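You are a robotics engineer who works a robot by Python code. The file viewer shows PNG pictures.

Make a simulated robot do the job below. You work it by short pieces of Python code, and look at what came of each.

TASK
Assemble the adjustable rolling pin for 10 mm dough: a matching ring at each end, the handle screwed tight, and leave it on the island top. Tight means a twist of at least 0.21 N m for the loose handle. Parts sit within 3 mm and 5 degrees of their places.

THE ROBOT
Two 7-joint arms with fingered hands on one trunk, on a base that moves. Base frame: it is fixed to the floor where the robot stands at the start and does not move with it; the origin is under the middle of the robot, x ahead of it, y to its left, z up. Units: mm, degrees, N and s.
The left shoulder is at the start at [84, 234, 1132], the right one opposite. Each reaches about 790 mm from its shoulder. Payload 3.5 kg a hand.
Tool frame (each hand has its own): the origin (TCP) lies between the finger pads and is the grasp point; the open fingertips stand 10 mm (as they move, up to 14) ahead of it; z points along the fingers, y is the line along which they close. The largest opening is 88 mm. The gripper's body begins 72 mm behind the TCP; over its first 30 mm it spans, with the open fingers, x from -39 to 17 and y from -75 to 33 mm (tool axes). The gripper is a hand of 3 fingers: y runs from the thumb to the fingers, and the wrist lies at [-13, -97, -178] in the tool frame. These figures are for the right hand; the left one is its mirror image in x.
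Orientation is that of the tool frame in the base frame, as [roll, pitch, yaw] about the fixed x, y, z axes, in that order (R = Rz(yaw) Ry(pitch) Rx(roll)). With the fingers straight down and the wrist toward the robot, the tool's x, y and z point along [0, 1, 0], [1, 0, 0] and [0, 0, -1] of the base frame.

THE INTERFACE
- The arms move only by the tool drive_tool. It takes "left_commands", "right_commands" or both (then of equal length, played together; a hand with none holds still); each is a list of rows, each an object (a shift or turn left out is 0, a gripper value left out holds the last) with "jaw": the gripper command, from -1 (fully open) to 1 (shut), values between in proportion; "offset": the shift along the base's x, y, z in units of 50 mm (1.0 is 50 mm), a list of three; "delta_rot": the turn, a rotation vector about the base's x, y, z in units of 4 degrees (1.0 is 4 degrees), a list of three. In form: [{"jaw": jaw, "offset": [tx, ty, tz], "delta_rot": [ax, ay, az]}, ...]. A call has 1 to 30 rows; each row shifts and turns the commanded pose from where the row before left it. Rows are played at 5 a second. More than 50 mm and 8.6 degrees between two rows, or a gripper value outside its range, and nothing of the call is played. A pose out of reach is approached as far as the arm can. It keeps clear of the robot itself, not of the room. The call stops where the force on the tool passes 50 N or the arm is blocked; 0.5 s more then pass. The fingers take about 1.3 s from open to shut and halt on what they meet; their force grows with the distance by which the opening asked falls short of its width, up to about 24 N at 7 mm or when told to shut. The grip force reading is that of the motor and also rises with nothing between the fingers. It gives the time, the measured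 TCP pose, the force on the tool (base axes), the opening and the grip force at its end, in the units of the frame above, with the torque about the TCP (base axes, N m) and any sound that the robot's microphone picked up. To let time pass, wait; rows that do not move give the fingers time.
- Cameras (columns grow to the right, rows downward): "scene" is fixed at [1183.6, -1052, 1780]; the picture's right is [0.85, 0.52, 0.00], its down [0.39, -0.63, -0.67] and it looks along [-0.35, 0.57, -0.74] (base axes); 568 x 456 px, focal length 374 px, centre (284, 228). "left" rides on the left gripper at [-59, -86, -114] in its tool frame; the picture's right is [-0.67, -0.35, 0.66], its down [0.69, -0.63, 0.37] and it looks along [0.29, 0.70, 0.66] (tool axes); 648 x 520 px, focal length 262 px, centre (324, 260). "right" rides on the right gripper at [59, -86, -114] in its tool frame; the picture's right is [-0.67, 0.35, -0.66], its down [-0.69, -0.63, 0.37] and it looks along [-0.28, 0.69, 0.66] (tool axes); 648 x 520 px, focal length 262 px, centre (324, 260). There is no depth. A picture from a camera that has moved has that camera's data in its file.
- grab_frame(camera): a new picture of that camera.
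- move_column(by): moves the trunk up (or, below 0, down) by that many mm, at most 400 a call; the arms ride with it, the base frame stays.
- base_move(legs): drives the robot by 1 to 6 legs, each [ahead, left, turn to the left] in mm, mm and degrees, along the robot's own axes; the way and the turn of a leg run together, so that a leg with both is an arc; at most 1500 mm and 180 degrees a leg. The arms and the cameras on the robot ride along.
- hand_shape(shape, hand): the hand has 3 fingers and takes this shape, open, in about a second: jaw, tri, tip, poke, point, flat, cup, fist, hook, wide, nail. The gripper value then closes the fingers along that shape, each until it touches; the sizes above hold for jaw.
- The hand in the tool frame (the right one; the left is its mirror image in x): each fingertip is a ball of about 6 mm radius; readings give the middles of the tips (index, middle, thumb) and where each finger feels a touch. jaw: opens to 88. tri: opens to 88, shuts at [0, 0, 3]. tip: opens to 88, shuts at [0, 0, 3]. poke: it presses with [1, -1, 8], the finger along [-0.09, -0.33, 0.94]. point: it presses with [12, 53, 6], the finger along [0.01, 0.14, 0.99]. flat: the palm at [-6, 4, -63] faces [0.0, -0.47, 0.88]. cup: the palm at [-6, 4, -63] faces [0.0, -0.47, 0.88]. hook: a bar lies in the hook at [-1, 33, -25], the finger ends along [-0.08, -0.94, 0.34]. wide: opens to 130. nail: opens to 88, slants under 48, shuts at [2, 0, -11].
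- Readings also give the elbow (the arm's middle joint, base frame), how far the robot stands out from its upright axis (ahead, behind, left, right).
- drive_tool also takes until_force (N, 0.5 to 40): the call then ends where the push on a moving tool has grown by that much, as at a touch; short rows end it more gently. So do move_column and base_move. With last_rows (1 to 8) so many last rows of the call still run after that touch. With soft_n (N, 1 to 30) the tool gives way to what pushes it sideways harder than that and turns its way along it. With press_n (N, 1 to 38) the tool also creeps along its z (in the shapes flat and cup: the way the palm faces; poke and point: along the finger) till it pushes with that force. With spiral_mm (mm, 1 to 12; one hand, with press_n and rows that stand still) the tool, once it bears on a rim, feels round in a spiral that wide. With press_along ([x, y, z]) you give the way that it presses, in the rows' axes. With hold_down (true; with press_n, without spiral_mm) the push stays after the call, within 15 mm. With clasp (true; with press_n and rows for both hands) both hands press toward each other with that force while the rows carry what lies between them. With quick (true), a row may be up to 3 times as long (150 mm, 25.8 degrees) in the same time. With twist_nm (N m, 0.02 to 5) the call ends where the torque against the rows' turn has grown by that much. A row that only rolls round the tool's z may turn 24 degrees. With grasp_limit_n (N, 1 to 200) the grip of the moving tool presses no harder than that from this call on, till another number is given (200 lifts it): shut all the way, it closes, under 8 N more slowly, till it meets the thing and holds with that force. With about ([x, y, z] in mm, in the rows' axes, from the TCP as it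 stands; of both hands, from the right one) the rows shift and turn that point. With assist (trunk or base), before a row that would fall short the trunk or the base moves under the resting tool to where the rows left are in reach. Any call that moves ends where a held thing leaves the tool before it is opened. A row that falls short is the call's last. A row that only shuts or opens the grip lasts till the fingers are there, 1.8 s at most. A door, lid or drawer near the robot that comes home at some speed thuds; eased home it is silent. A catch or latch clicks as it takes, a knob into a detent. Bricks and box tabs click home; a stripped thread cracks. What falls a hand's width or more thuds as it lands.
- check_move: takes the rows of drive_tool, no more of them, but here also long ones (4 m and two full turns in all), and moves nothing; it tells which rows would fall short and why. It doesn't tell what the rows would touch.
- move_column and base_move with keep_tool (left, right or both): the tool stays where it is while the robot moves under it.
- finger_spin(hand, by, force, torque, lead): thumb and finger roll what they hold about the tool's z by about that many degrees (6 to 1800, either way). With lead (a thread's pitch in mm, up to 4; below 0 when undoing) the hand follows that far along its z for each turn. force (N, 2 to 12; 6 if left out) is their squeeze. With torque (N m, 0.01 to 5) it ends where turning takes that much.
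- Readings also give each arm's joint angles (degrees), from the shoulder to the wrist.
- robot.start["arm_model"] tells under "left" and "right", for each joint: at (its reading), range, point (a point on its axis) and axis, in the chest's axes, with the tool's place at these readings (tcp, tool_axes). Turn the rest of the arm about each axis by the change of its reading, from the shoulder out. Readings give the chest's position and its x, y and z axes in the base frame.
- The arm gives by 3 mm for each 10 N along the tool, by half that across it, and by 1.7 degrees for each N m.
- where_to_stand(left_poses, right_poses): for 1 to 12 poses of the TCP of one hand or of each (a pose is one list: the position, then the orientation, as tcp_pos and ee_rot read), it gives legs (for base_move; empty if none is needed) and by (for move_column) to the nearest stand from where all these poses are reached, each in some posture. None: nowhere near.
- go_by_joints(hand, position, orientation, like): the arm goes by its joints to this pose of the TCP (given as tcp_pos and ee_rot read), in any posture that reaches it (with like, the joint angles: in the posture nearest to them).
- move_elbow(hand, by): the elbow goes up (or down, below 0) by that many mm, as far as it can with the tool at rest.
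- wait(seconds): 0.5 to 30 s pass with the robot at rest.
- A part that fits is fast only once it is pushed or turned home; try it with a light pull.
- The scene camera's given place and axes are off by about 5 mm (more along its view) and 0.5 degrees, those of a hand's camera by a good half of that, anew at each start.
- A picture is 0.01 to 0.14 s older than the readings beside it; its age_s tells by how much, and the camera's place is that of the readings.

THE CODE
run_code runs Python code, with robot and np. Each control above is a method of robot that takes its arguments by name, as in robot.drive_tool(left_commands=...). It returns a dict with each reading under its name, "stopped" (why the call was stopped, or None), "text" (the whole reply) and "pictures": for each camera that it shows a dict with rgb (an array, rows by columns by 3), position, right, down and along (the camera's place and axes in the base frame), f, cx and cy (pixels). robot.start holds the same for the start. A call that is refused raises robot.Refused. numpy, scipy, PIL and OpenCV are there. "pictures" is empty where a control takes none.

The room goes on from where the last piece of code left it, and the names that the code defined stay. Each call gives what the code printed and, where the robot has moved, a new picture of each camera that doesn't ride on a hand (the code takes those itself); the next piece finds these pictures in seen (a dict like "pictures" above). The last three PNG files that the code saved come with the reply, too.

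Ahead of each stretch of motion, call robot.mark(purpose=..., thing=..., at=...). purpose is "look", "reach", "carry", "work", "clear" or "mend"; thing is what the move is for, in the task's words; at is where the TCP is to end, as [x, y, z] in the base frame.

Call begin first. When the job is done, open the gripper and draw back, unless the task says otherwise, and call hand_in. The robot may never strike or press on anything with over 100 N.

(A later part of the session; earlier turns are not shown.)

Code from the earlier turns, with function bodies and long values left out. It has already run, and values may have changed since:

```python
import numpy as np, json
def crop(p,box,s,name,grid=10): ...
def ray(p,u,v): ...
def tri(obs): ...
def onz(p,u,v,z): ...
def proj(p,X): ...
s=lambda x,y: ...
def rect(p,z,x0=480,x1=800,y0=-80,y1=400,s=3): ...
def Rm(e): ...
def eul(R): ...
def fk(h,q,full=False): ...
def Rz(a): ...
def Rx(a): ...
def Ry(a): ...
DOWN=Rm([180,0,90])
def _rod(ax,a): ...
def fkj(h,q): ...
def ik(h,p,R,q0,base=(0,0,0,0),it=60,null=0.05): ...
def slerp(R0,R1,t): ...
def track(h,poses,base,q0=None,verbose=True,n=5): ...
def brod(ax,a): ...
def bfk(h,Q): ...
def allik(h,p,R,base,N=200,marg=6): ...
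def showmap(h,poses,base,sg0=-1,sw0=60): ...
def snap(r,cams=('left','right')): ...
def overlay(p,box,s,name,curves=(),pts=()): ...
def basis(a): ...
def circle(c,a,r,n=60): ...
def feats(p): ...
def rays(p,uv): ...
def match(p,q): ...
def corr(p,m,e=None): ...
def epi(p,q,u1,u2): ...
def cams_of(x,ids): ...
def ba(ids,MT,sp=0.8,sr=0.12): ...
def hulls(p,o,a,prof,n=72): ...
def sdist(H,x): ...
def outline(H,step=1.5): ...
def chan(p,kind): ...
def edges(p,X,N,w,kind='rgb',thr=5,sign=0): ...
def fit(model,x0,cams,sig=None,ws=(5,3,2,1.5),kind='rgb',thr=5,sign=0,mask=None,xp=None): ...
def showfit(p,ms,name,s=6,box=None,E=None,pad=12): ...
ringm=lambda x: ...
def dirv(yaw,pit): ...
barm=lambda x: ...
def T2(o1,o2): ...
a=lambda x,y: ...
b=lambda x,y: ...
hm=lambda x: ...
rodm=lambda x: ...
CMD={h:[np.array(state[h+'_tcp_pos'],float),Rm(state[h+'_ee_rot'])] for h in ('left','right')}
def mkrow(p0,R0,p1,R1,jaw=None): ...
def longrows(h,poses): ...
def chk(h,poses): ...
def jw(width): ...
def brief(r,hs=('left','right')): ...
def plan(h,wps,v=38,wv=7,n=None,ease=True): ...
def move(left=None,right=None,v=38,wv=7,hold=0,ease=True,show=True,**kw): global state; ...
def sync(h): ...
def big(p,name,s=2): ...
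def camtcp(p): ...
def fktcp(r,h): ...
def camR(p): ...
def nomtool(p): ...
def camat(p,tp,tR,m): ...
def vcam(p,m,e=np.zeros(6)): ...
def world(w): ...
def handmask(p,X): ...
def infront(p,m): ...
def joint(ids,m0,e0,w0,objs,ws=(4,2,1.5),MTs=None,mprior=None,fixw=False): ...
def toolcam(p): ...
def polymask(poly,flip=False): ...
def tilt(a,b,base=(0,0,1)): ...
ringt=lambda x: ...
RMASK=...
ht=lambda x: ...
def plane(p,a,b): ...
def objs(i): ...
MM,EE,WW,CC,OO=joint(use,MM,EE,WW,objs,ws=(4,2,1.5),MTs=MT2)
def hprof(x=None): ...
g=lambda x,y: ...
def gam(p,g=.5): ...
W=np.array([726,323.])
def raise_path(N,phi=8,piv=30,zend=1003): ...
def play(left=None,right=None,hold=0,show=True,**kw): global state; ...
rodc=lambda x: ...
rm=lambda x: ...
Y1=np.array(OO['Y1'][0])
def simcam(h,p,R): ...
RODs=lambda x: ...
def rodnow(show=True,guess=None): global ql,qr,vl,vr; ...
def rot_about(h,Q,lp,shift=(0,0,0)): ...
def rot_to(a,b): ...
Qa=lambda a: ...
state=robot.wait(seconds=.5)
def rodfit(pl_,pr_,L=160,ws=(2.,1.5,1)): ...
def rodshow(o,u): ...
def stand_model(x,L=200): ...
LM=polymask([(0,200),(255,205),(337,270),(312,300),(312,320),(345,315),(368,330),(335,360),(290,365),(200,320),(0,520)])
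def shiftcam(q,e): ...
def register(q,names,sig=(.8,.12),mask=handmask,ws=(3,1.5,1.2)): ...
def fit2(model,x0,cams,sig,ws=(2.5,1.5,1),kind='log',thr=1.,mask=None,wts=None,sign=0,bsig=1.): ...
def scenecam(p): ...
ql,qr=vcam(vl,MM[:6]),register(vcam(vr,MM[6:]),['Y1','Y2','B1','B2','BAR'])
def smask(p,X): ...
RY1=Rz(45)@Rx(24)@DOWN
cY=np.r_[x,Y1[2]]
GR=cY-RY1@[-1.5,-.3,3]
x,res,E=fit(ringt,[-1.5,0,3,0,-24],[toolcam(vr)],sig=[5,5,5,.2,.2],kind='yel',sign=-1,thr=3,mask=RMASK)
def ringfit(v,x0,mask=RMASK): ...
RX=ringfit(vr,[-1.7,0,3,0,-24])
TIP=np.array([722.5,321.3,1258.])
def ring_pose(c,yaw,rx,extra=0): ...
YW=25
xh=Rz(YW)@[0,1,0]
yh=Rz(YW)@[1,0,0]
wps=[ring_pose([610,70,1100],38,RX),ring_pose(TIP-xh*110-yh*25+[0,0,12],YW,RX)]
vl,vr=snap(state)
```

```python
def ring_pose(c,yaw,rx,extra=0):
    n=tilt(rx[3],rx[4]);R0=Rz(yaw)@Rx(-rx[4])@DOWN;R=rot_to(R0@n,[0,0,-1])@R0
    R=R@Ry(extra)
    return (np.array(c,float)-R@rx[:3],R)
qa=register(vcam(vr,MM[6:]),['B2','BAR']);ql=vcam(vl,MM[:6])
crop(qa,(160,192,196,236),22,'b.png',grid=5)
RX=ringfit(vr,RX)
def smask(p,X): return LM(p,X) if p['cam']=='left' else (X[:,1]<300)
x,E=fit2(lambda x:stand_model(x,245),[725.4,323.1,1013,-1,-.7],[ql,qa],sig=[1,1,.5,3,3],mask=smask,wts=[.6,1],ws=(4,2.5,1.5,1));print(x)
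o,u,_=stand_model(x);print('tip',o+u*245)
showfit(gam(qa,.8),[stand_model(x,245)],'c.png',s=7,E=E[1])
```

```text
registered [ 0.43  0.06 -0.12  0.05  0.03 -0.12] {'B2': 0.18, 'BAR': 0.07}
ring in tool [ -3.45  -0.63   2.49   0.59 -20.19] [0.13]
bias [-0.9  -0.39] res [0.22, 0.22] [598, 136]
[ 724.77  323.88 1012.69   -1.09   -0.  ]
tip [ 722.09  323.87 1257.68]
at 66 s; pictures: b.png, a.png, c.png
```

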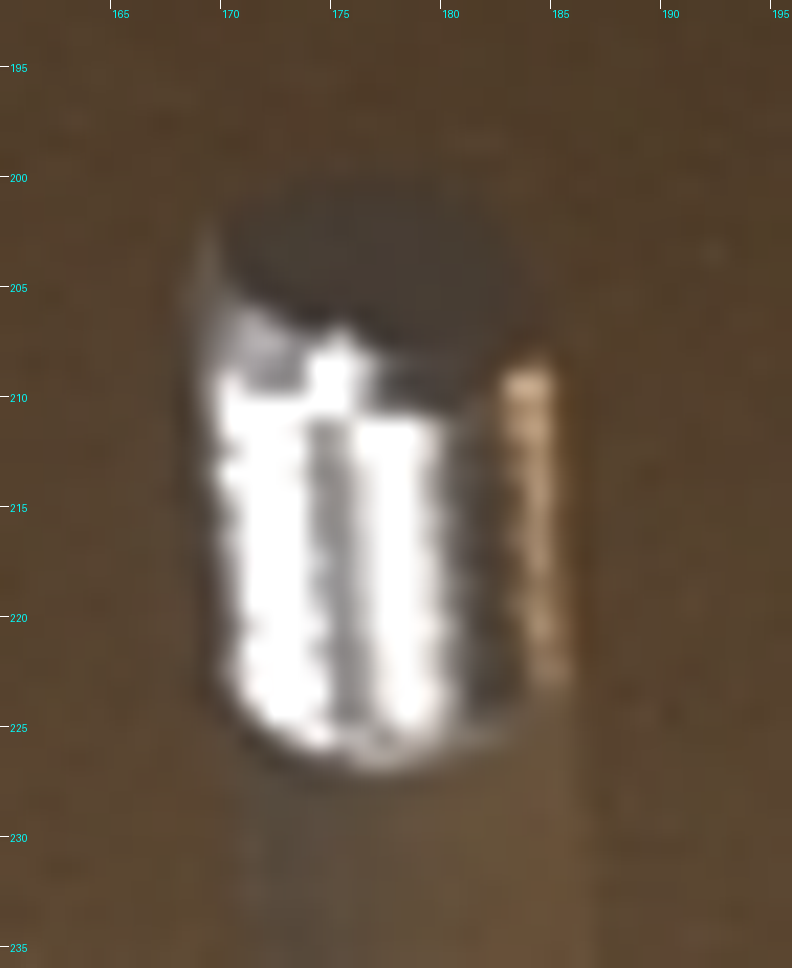

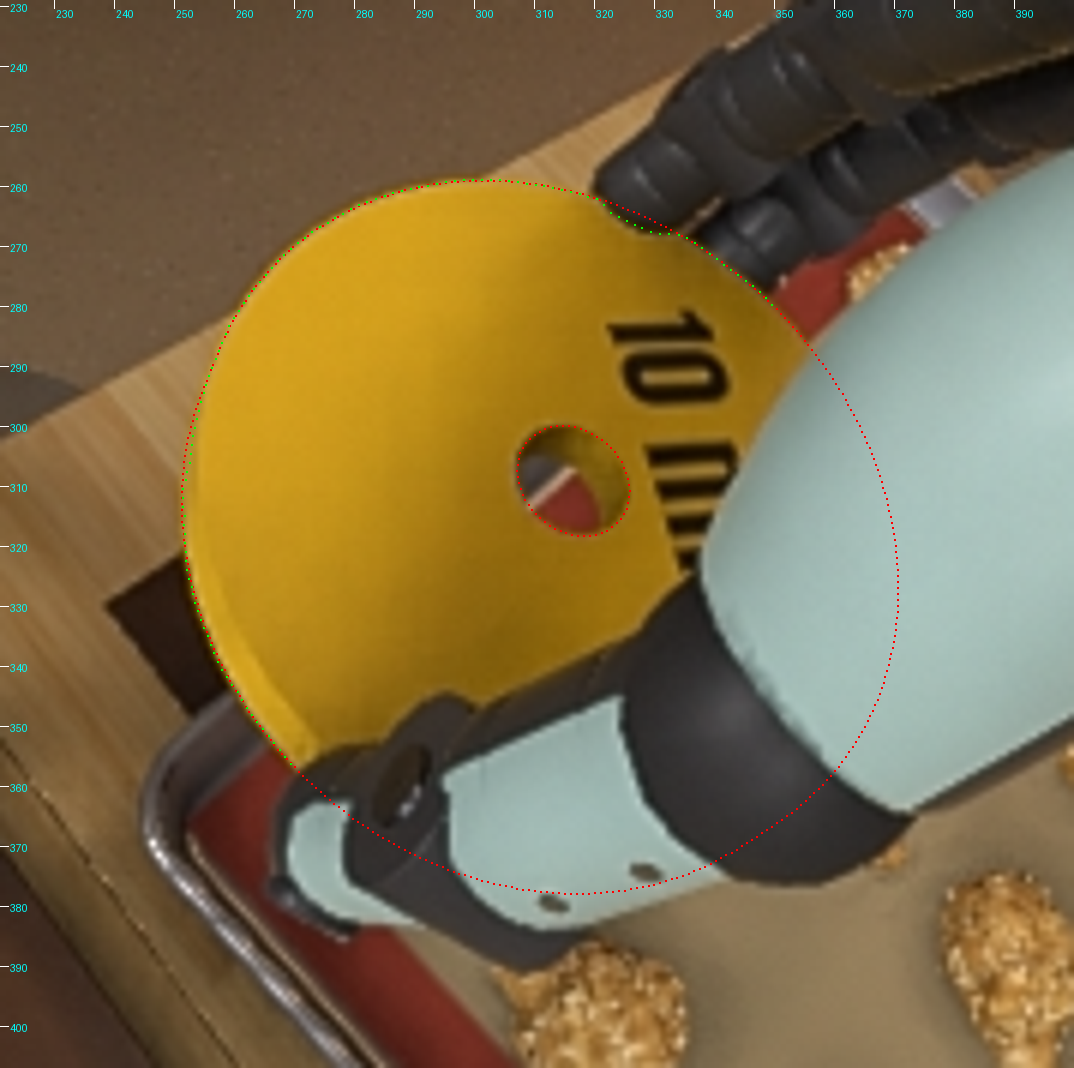

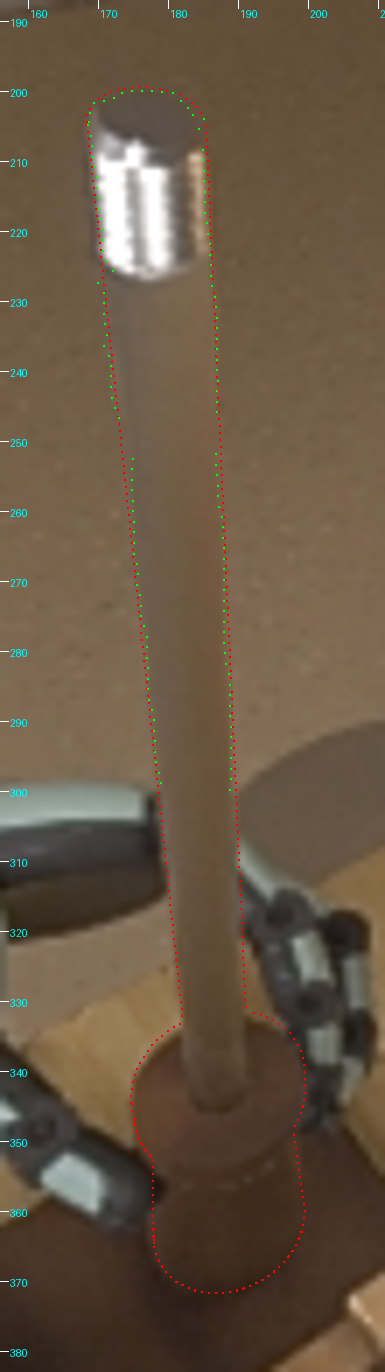

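```python
TA=(qa,176.6,204.2);print(onz(*TA,1258))
TIP=np.array([722.1,323.9,1257.8])
CMD['right']=[qa['tcp'].copy(),qa['R'].copy()]
move(right=[ring_pose(TIP-xh*47+[0,0,11],YW,RX)],v=20,hold=1)
vr=snap(state,('right',))[0];qb=register(vcam(vr,MM[6:]),['B2','BAR'],mask=lambda p,X:handmask(p,X)&(np.hypot(X[:,0]-310,X[:,1]-318)>66))
RX=ringfit(vr,RX)
c=proj(qb,TIP)[0];print(c,qb['tcp'],CMD['right'][0]);bx=(int(c[0])-16,int(c[1])-14,int(c[0])+18,int(c[1])+26)
overlay(gam(qb,.7),bx,24,'b.png',[circle(TIP,[0,0,1],4,100),circle(TIP-[0,0,1],[0,0,1],5,100)],[TIP]);print(bx)
```

```text
[ 721.86  323.94 1258.  ]
t 67.5 stopped: None
  right p [743.8, 284.4, 1272.8] rot [179.3, -20.0, 115.4] F [0.4, 0.1, -0.3] T [0.02, -0.01, 0.03] w 62.7 gf 8.4 
    q [90.7, 38.5, -51.4, 84.8, 106.3, -85.4, 71.7] cmd [ 741.49  283.71 1272.34] tips [[5.2, 37.0, 3.2], [-8.5, 37.1, 3.0], [0.0, -39.2, 2.8]]
  >> left_touch: [[-4.6, 12.2, 4.6], [8.9, 12.8, 3.2], [-0.1, -16.0, 3.0]] | right_touch: [[2.9, 33.9, 3.1], [-8.9, 33.0, 4.0], [-0.8, -35.4, 1.4]] | right joints allow a turn about the tool's z of: [100.0, -90.0]
registered [ 0.01 -0.11 -1.19 -0.   -0.03 -0.06] {'B2': 0.16, 'BAR': 0.06}
ring in tool [ -3.14  -1.2    1.5    1.24 -19.37] [0.08]
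[239.52 281.4 ] [ 742.92  284.72 1271.95] [ 741.49  283.71 1272.34]
(223, 267, 257, 307)
at 67 s; pictures: scene, a.png, b.png
```

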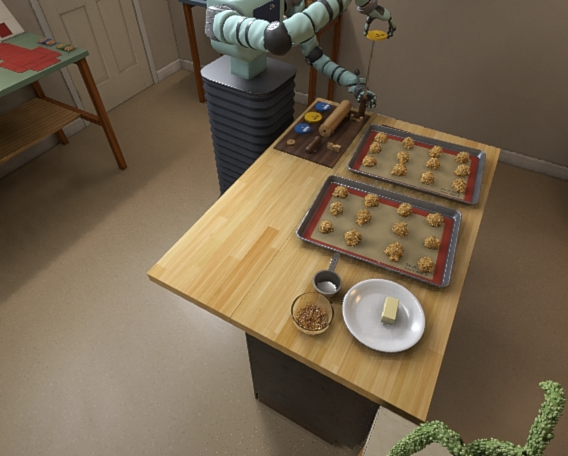

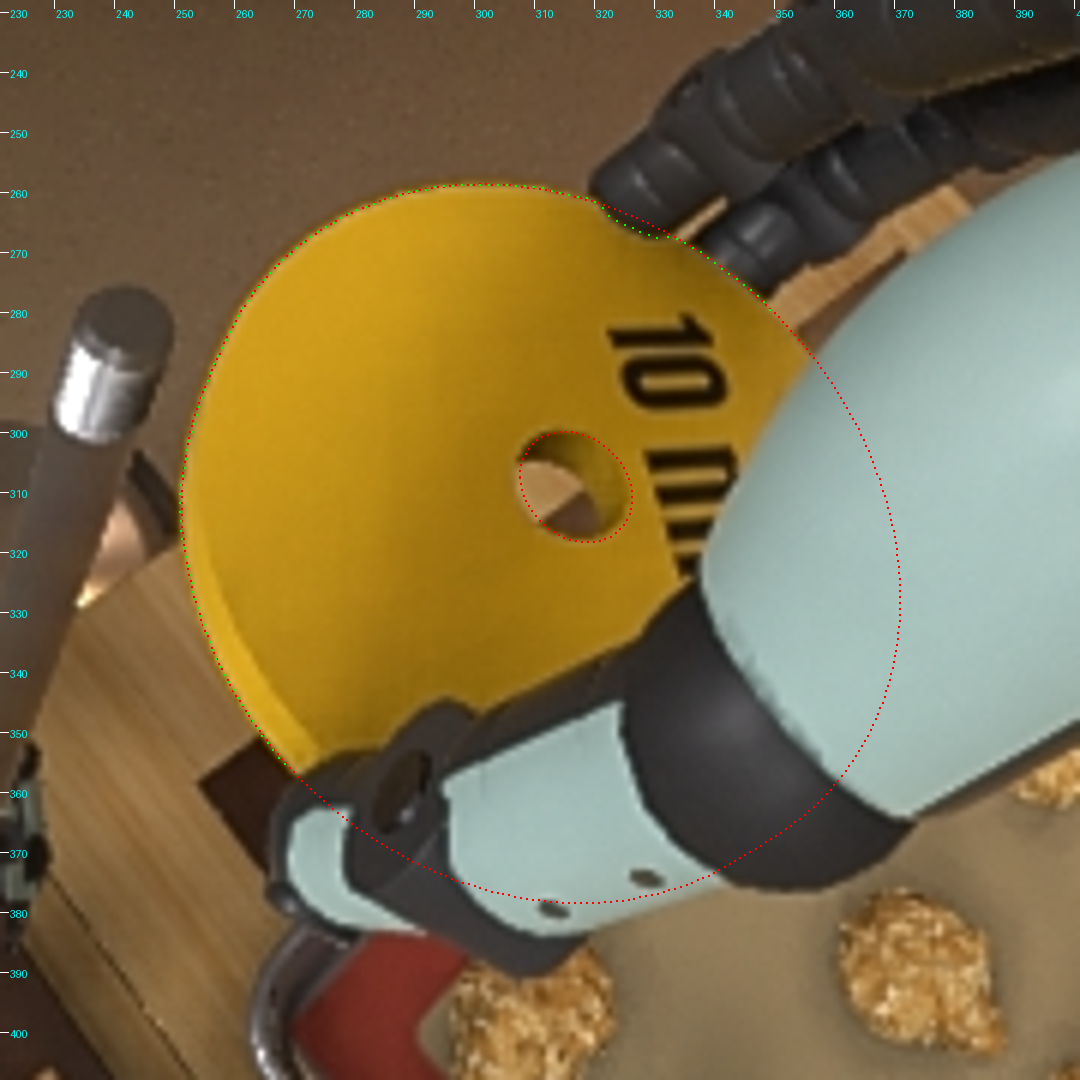

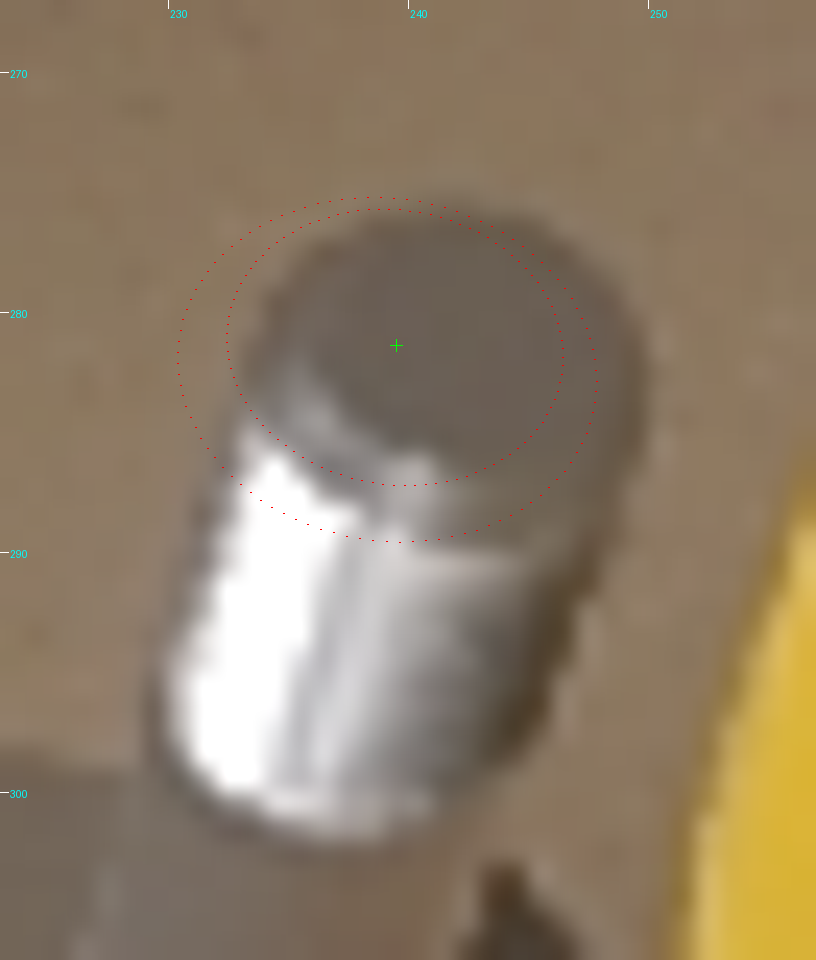

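```python
t1=onz(qb,242.0,281.2,1258);print(t1,tri([TA,(qb,242.0,281.2)]))
TIP=t1
RXm=(RX+np.array([-3.45,-.63,2.49,.59,-20.19]))/2;RXm[3:]=RX[3:]
CMD['right']=[qb['tcp'].copy(),qb['R'].copy()]
robot.mark(purpose='work',thing='first 10 mm ring onto the rod',at=[726,323,1030])
move(right=[ring_pose(TIP-xh*10+[0,0,10],YW,RXm),ring_pose(TIP+[0,0,7],YW,RXm)],v=14,hold=1)
vr=snap(state,('right',))[0];qc=register(vcam(vr,MM[6:]),['B2','BAR'],mask=lambda p,X:handmask(p,X)&(np.hypot(X[:,0]-310,X[:,1]-318)>66))
RX=ringfit(vr,RX);print('ring centre',qc['tcp']+qc['R']@RX[:3],'tip',TIP)
overlay(gam(qc,.8),(296,290,336,330),22,'b.png',[circle(TIP,[0,0,1],3.5,100),circle(TIP-[0,0,1.5],[0,0,1],5,100)],[TIP]);
```

```text
[ 723.34  323.27 1258.  ] (array([ 721.64,  322.12, 1260.12]), [0.6, 0.6])
t 68.9 stopped: None
  right p [720.2, 327.1, 1268.2] rot [178.8, -19.6, 115.6] F [-0.2, 1.2, -0.9] T [0.01, 0.04, 0.02] w 62.7 gf 7.8 
    q [93.0, 34.6, -53.9, 87.0, 102.6, -84.4, 78.4] cmd [ 723.08  325.85 1268.  ] tips [[5.2, 37.0, 3.2], [-8.5, 37.1, 3.0], [0.0, -39.2, 2.8]]
  >> left_touch: [[-3.6, 12.5, 3.3], [8.9, 13.1, 3.5], [0.0, -16.3, 2.8]] | right_touch: [[3.1, 35.1, 3.5], [-8.8, 33.4, 2.8], [-1.0, -35.1, 1.2]] | right joints allow a turn about the tool's z of: [90.0, -100.0]
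registered [ 0.53  0.04 -0.71  0.02 -0.09 -0.04] {'BAR': 0.07}
ring in tool [ -3.4   -0.37   2.73   0.51 -19.56] [0.1]
ring centre [ 722.41  323.98 1264.5 ] tip [ 723.34  323.27 1258.  ]
at 69 s; pictures: scene, a.png, b.png
```

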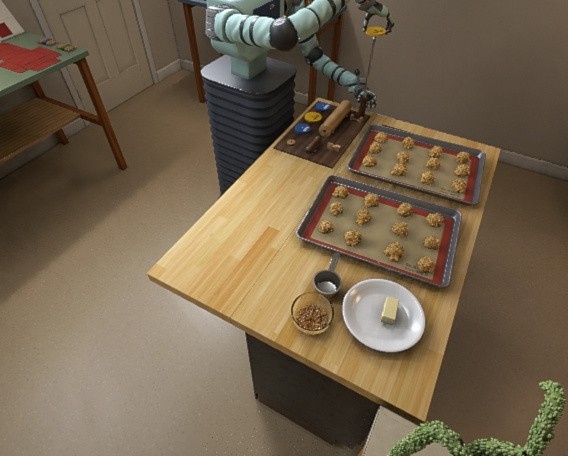

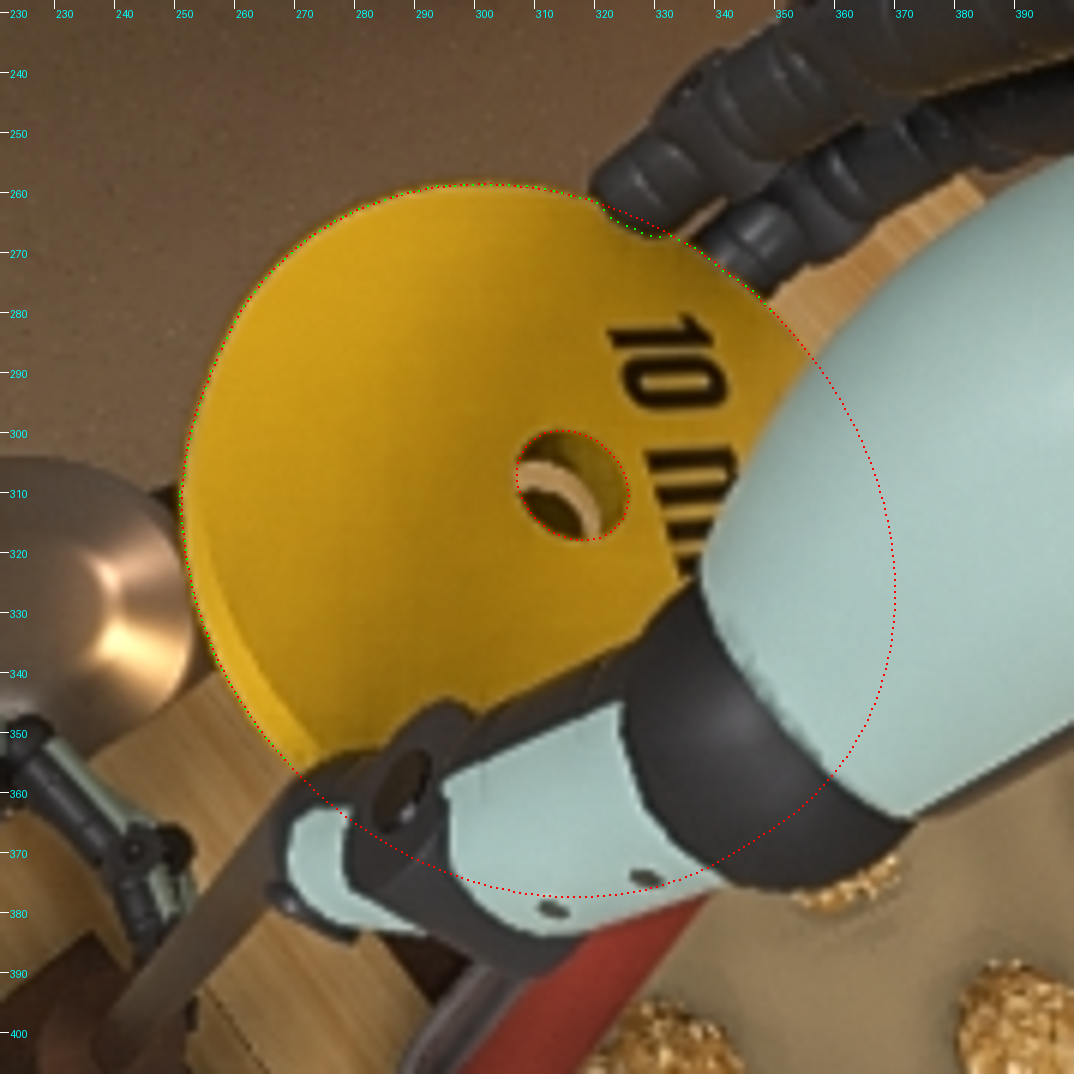

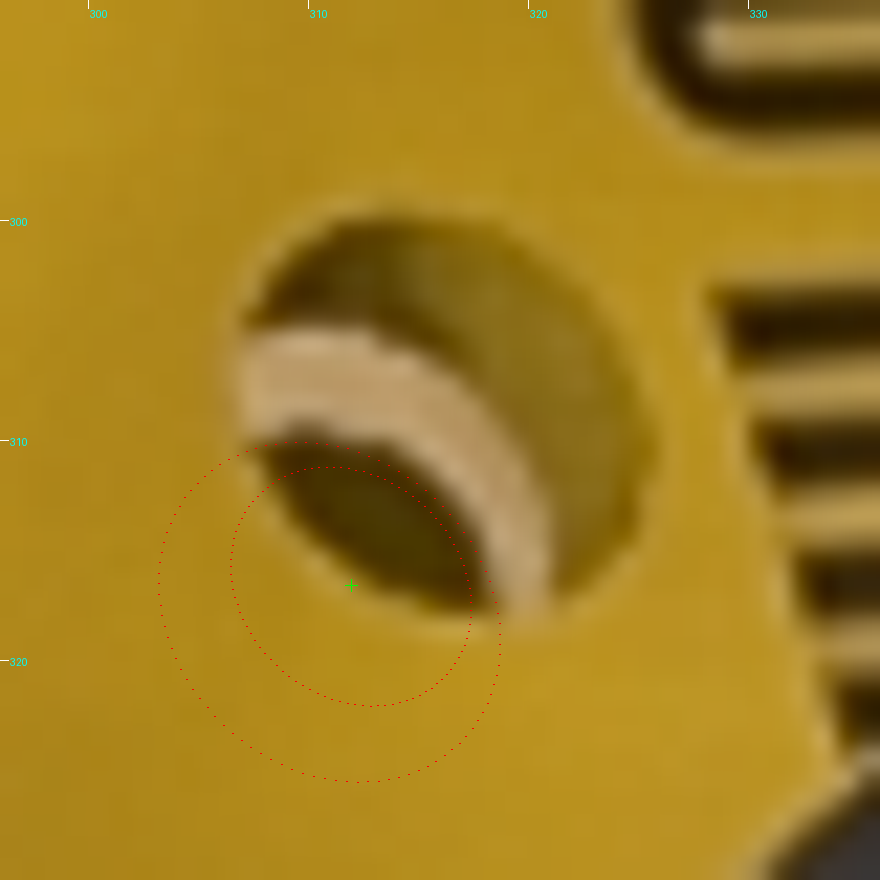

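```python
CMD['right']=[qc['tcp'].copy(),qc['R'].copy()]
RXm=RX.copy()
c=TIP+[.1,.2,0]
p1=ring_pose(c+[0,0,4.5],YW,RXm);p2=ring_pose(c+[.15,0,-16],YW,RXm)
ps=[p1]+[(p1[0]+(p2[0]-p1[0])*k/8,p1[1]) for k in range(1,9)]
play(right=ps,until_force=2.5)
vr=snap(state,('right',))[0];qc=register(vcam(vr,MM[6:]),['BAR'],mask=lambda p,X:handmask(p,X)&(np.hypot(X[:,0]-310,X[:,1]-318)>66))
RX=ringfit(vr,RX);print('ring centre',qc['tcp']+qc['R']@RX[:3],'tip',TIP)
```

```text
t 71.1 stopped: None
  right p [723.4, 326.8, 1245.5] rot [179.2, -19.6, 115.3] F [0.0, -0.2, -0.7] T [0.01, 0.01, 0.01] w 62.7 gf 8.1 
    q [90.7, 34.2, -54.7, 87.8, 100.4, -82.9, 78.0] cmd [ 722.93  325.69 1245.72] tips [[5.2, 37.0, 3.2], [-8.5, 37.1, 3.0], [0.0, -39.2, 2.8]]
  >> left_touch: [[-3.6, 13.6, 3.2], [9.0, 13.3, 3.2], [0.2, -16.3, 2.7]] | right_touch: [[3.8, 33.1, 3.0], [-9.2, 33.4, 2.4], [-0.9, -35.6, 0.6]] | right joints allow a turn about the tool's z of: [100.0, -100.0]
registered [-0.07 -0.03 -0.68  0.    0.01  0.01] {'BAR': 0.06}
ring in tool [ -3.42  -0.53   2.46   0.67 -19.4 ] [0.1]
ring centre [ 724.52  323.46 1242.23] tip [ 723.34  323.27 1258.  ]
at 71 s; pictures: scene, a.png
```

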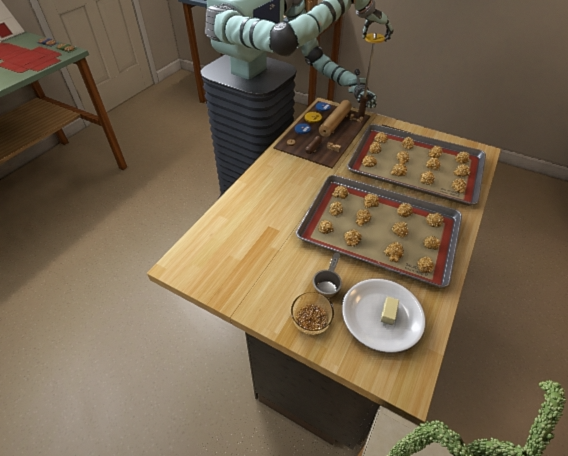

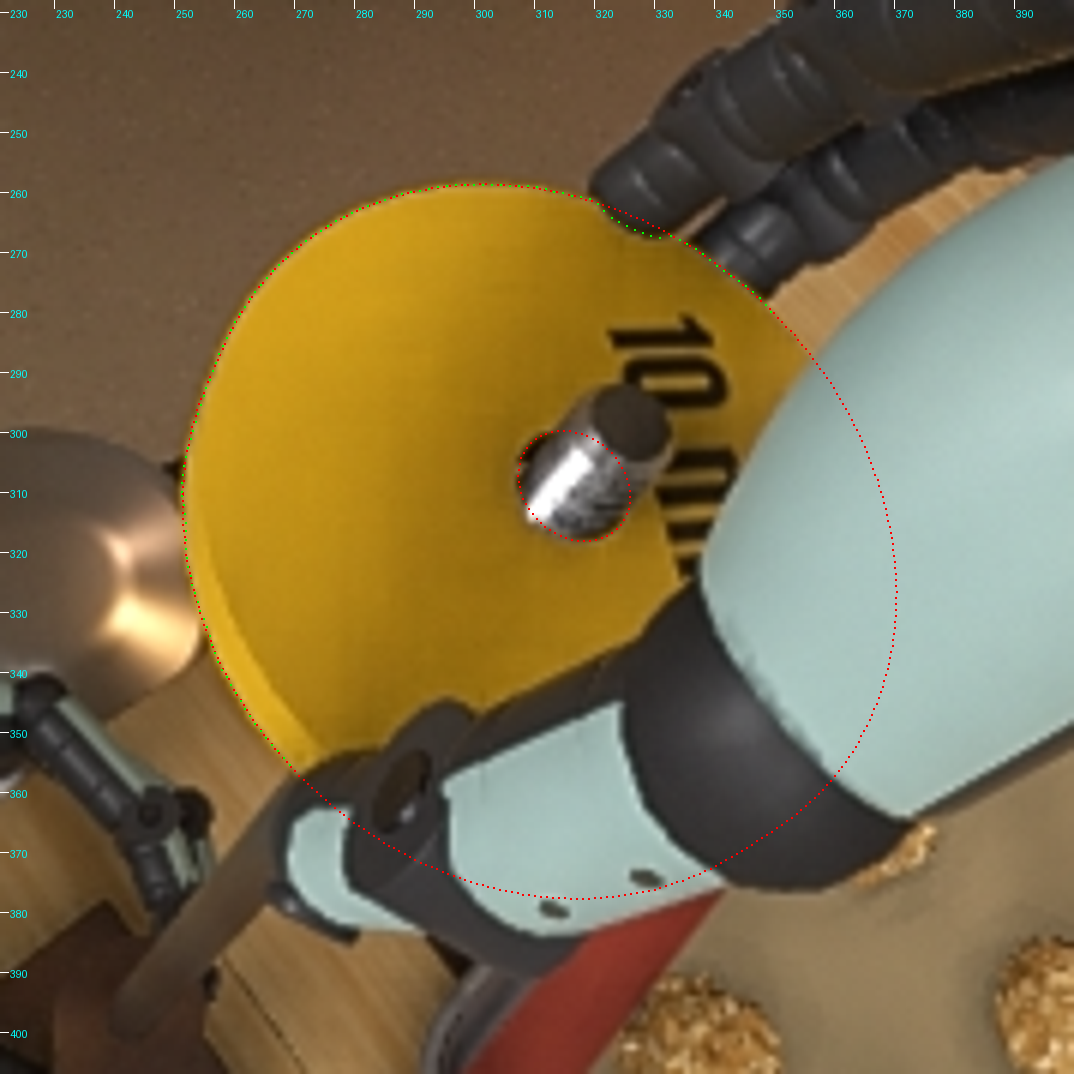

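```python
CMD['right']=[qc['tcp'].copy(),qc['R'].copy()];RXm=RX.copy()
def rodxy(z): return np.array([725.0,323.7,0])+(z-1013)/245*np.array([-1.2,-.3,0])+[0,0,z]
ps=[ring_pose(rodxy(z),YW,RXm,min(8,(1242-z)/4)) for z in np.arange(1234,1140,-8.)]
print(ps[-1][1].T@[0,0,1])
play(right=ps,until_force=4)
vr=snap(state,('right',))[0];big(gam(vr,.8),'a.png')
```

```text
[ 0.46  0.01 -0.89]
t 75.4 stopped: None
  right p [723.6, 324.7, 1149.2] rot [179.5, -27.5, 115.2] F [-0.6, 0.4, 0.2] T [0.02, 0.0, -0.01] w 61.8 gf 8.5 
    q [74.9, 32.9, -53.9, 92.0, 88.6, -71.2, 74.3] cmd [ 723.98  325.46 1149.76] tips [[5.2, 37.0, 3.2], [-8.5, 37.1, 3.0], [0.1, -38.0, 1.8]]
  >> left_touch: [[-3.3, 13.3, 4.2], [9.7, 12.9, 2.9], [-0.4, -15.9, 3.1]] | right_touch: [[2.7, 34.1, 3.0], [-9.9, 32.3, 4.4], [-1.1, -33.9, 2.0]] | right joints allow a turn about the tool's z of: [110.0, -100.0]
at 75 s; pictures: scene, a.png
```

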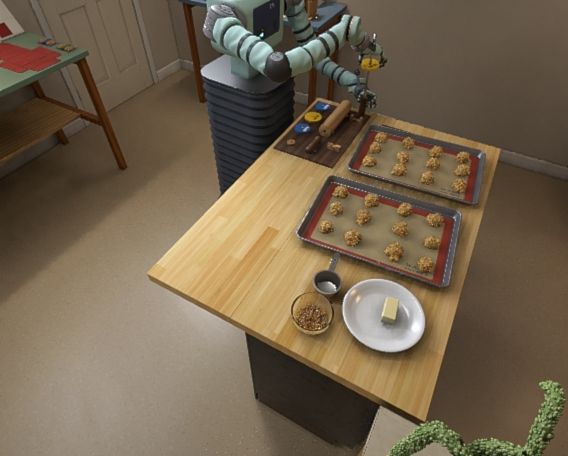

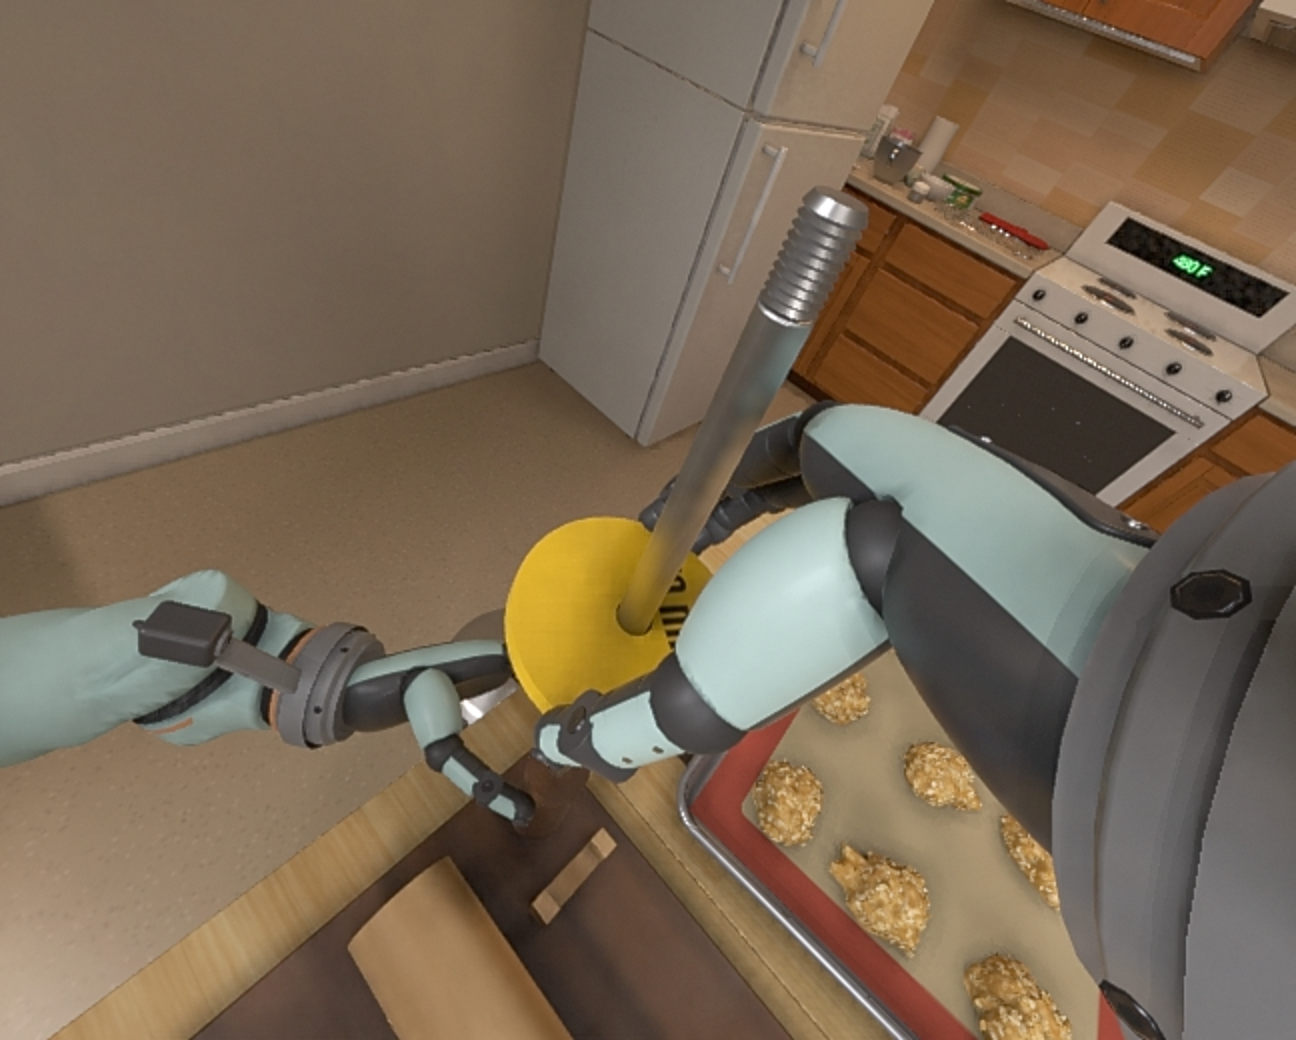

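```python
ps=[ring_pose(rodxy(z),YW,RXm,7) for z in np.linspace(1138,1024,14)]
play(right=ps,until_force=4)
vl,vr=snap(state);big(gam(vl,.8),'a.png');brief(state,('left',))
```

```text
t 80.7 stopped: None
  right p [724.9, 325.2, 1028.1] rot [179.5, -26.6, 115.4] F [0.0, 0.2, -0.7] T [-0.06, 0.0, -0.01] w 61.2 gf 8.3 
    q [62.9, 28.3, -58.5, 87.9, 74.0, -60.2, 67.3] cmd [ 724.55  325.67 1027.73] tips [[5.2, 37.0, 3.2], [-8.5, 37.1, 3.0], [0.1, -38.0, 1.8]]
  >> left_touch: [[-4.8, 13.4, 3.6], [9.5, 12.5, 3.3], [-0.5, -16.4, 3.6]] | right_touch: [[2.9, 33.4, 2.8], [-8.7, 33.4, 4.5], [-1.1, -34.0, 2.1]] | right joints allow a turn about the tool's z of: [110.0, -90.0]
t 80.7 stopped: None
  left p [724.9, 325.5, 987.8] rot [-20.0, 82.7, -108.4] F [0.6, 0.1, 3.4] T [-0.01, 0.02, -0.04] w 21.2 gf 12.9 
    q [16.3, 18.1, -18.6, 79.4, 133.0, -38.0, 4.7] cmd [726.68 324.6  987.09] tips [[-5.6, 16.7, 3.9], [9.2, 16.8, 3.2], [0.0, -20.3, 3.2]]
  >> left_touch: [[-4.8, 13.4, 3.6], [9.5, 12.5, 3.3], [-0.5, -16.4, 3.6]] | right_touch: [[2.9, 33.4, 2.8], [-8.7, 33.4, 4.5], [-1.1, -34.0, 2.1]] | right joints allow a turn about the tool's z of: [110.0, -90.0]
at 81 s; pictures: scene, a.png
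```

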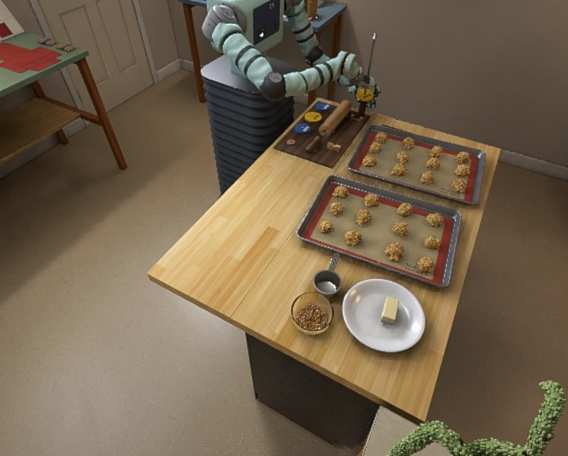

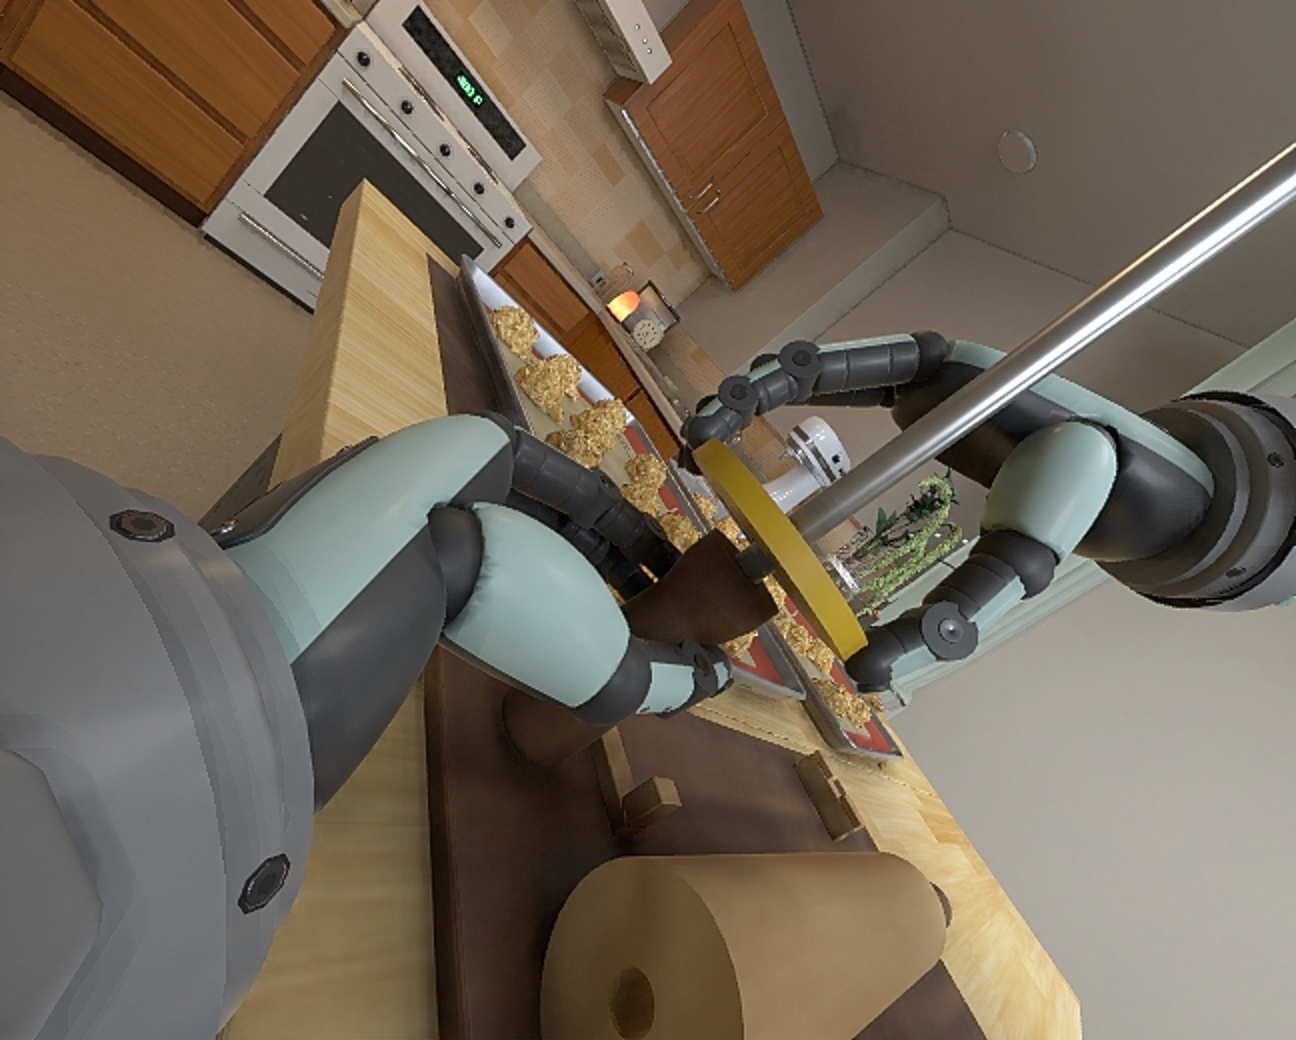

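```python
p,R=CMD['right']
move(right=[(p+[0,0,-4],R)],show=False)
robot.mark(purpose='clear',thing='first 10 mm ring',at=(p-xh*55+[0,0,8]).tolist())
move(right=[(CMD['right'][0],R,jw(84))],hold=1,show=False)
BC=np.array(OO['BAR'][0]);BA=OO['BAR'][1];RB=Rz(WW[2])@DOWN
GB=BC-BA*6-RB@[-1.5,0,2]
robot.mark(purpose='reach',thing='barrel',at=GB.tolist())
move(right=[(p-xh*55+[0,0,8],R,jw(84)),(np.array([700,228,1035.]),slerp(R,RB,.55),jw(76)),(GB+[0,0,55],RB,jw(68))],v=25,hold=1)
vl,vr=snap(state);qr=register(vcam(vr,MM[6:]),['B2','BAR','Y2']);print(qr['tcp'],CMD['right'][0]);big(gam(vl,.8),'a.png');big(gam(vr,.8),'b.png')
```

```text
t 85.5 stopped: None
  right p [653.2, 226.6, 1004.8] rot [-179.9, 0.0, 92.4] F [0.1, 1.0, 0.1] T [-0.02, 0.01, 0.0] w 69.2 gf 0.1 
    q [66.0, 35.8, -71.5, 114.9, 68.8, -108.2, 121.4] cmd [ 654.27  228.5  1005.23] tips [[5.0, 39.8, 4.7], [-9.2, 40.3, 2.4], [-0.3, -40.1, 3.5]]
  >> left_touch: [[-4.8, 11.6, 3.3], [8.9, 12.5, 2.7], [-0.6, -16.2, 3.6]] | right joints allow a turn about the tool's z of: [30.0, -320.0]
registered [ 0.61  1.    0.31 -0.15  0.06 -0.01] {'B2': 0.11, 'BAR': 0.08, 'Y2': 0.22}
[ 653.12  226.1  1005.41] [ 654.27  228.5  1005.23]
at 85 s; pictures: scene, a.png, b.png
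```

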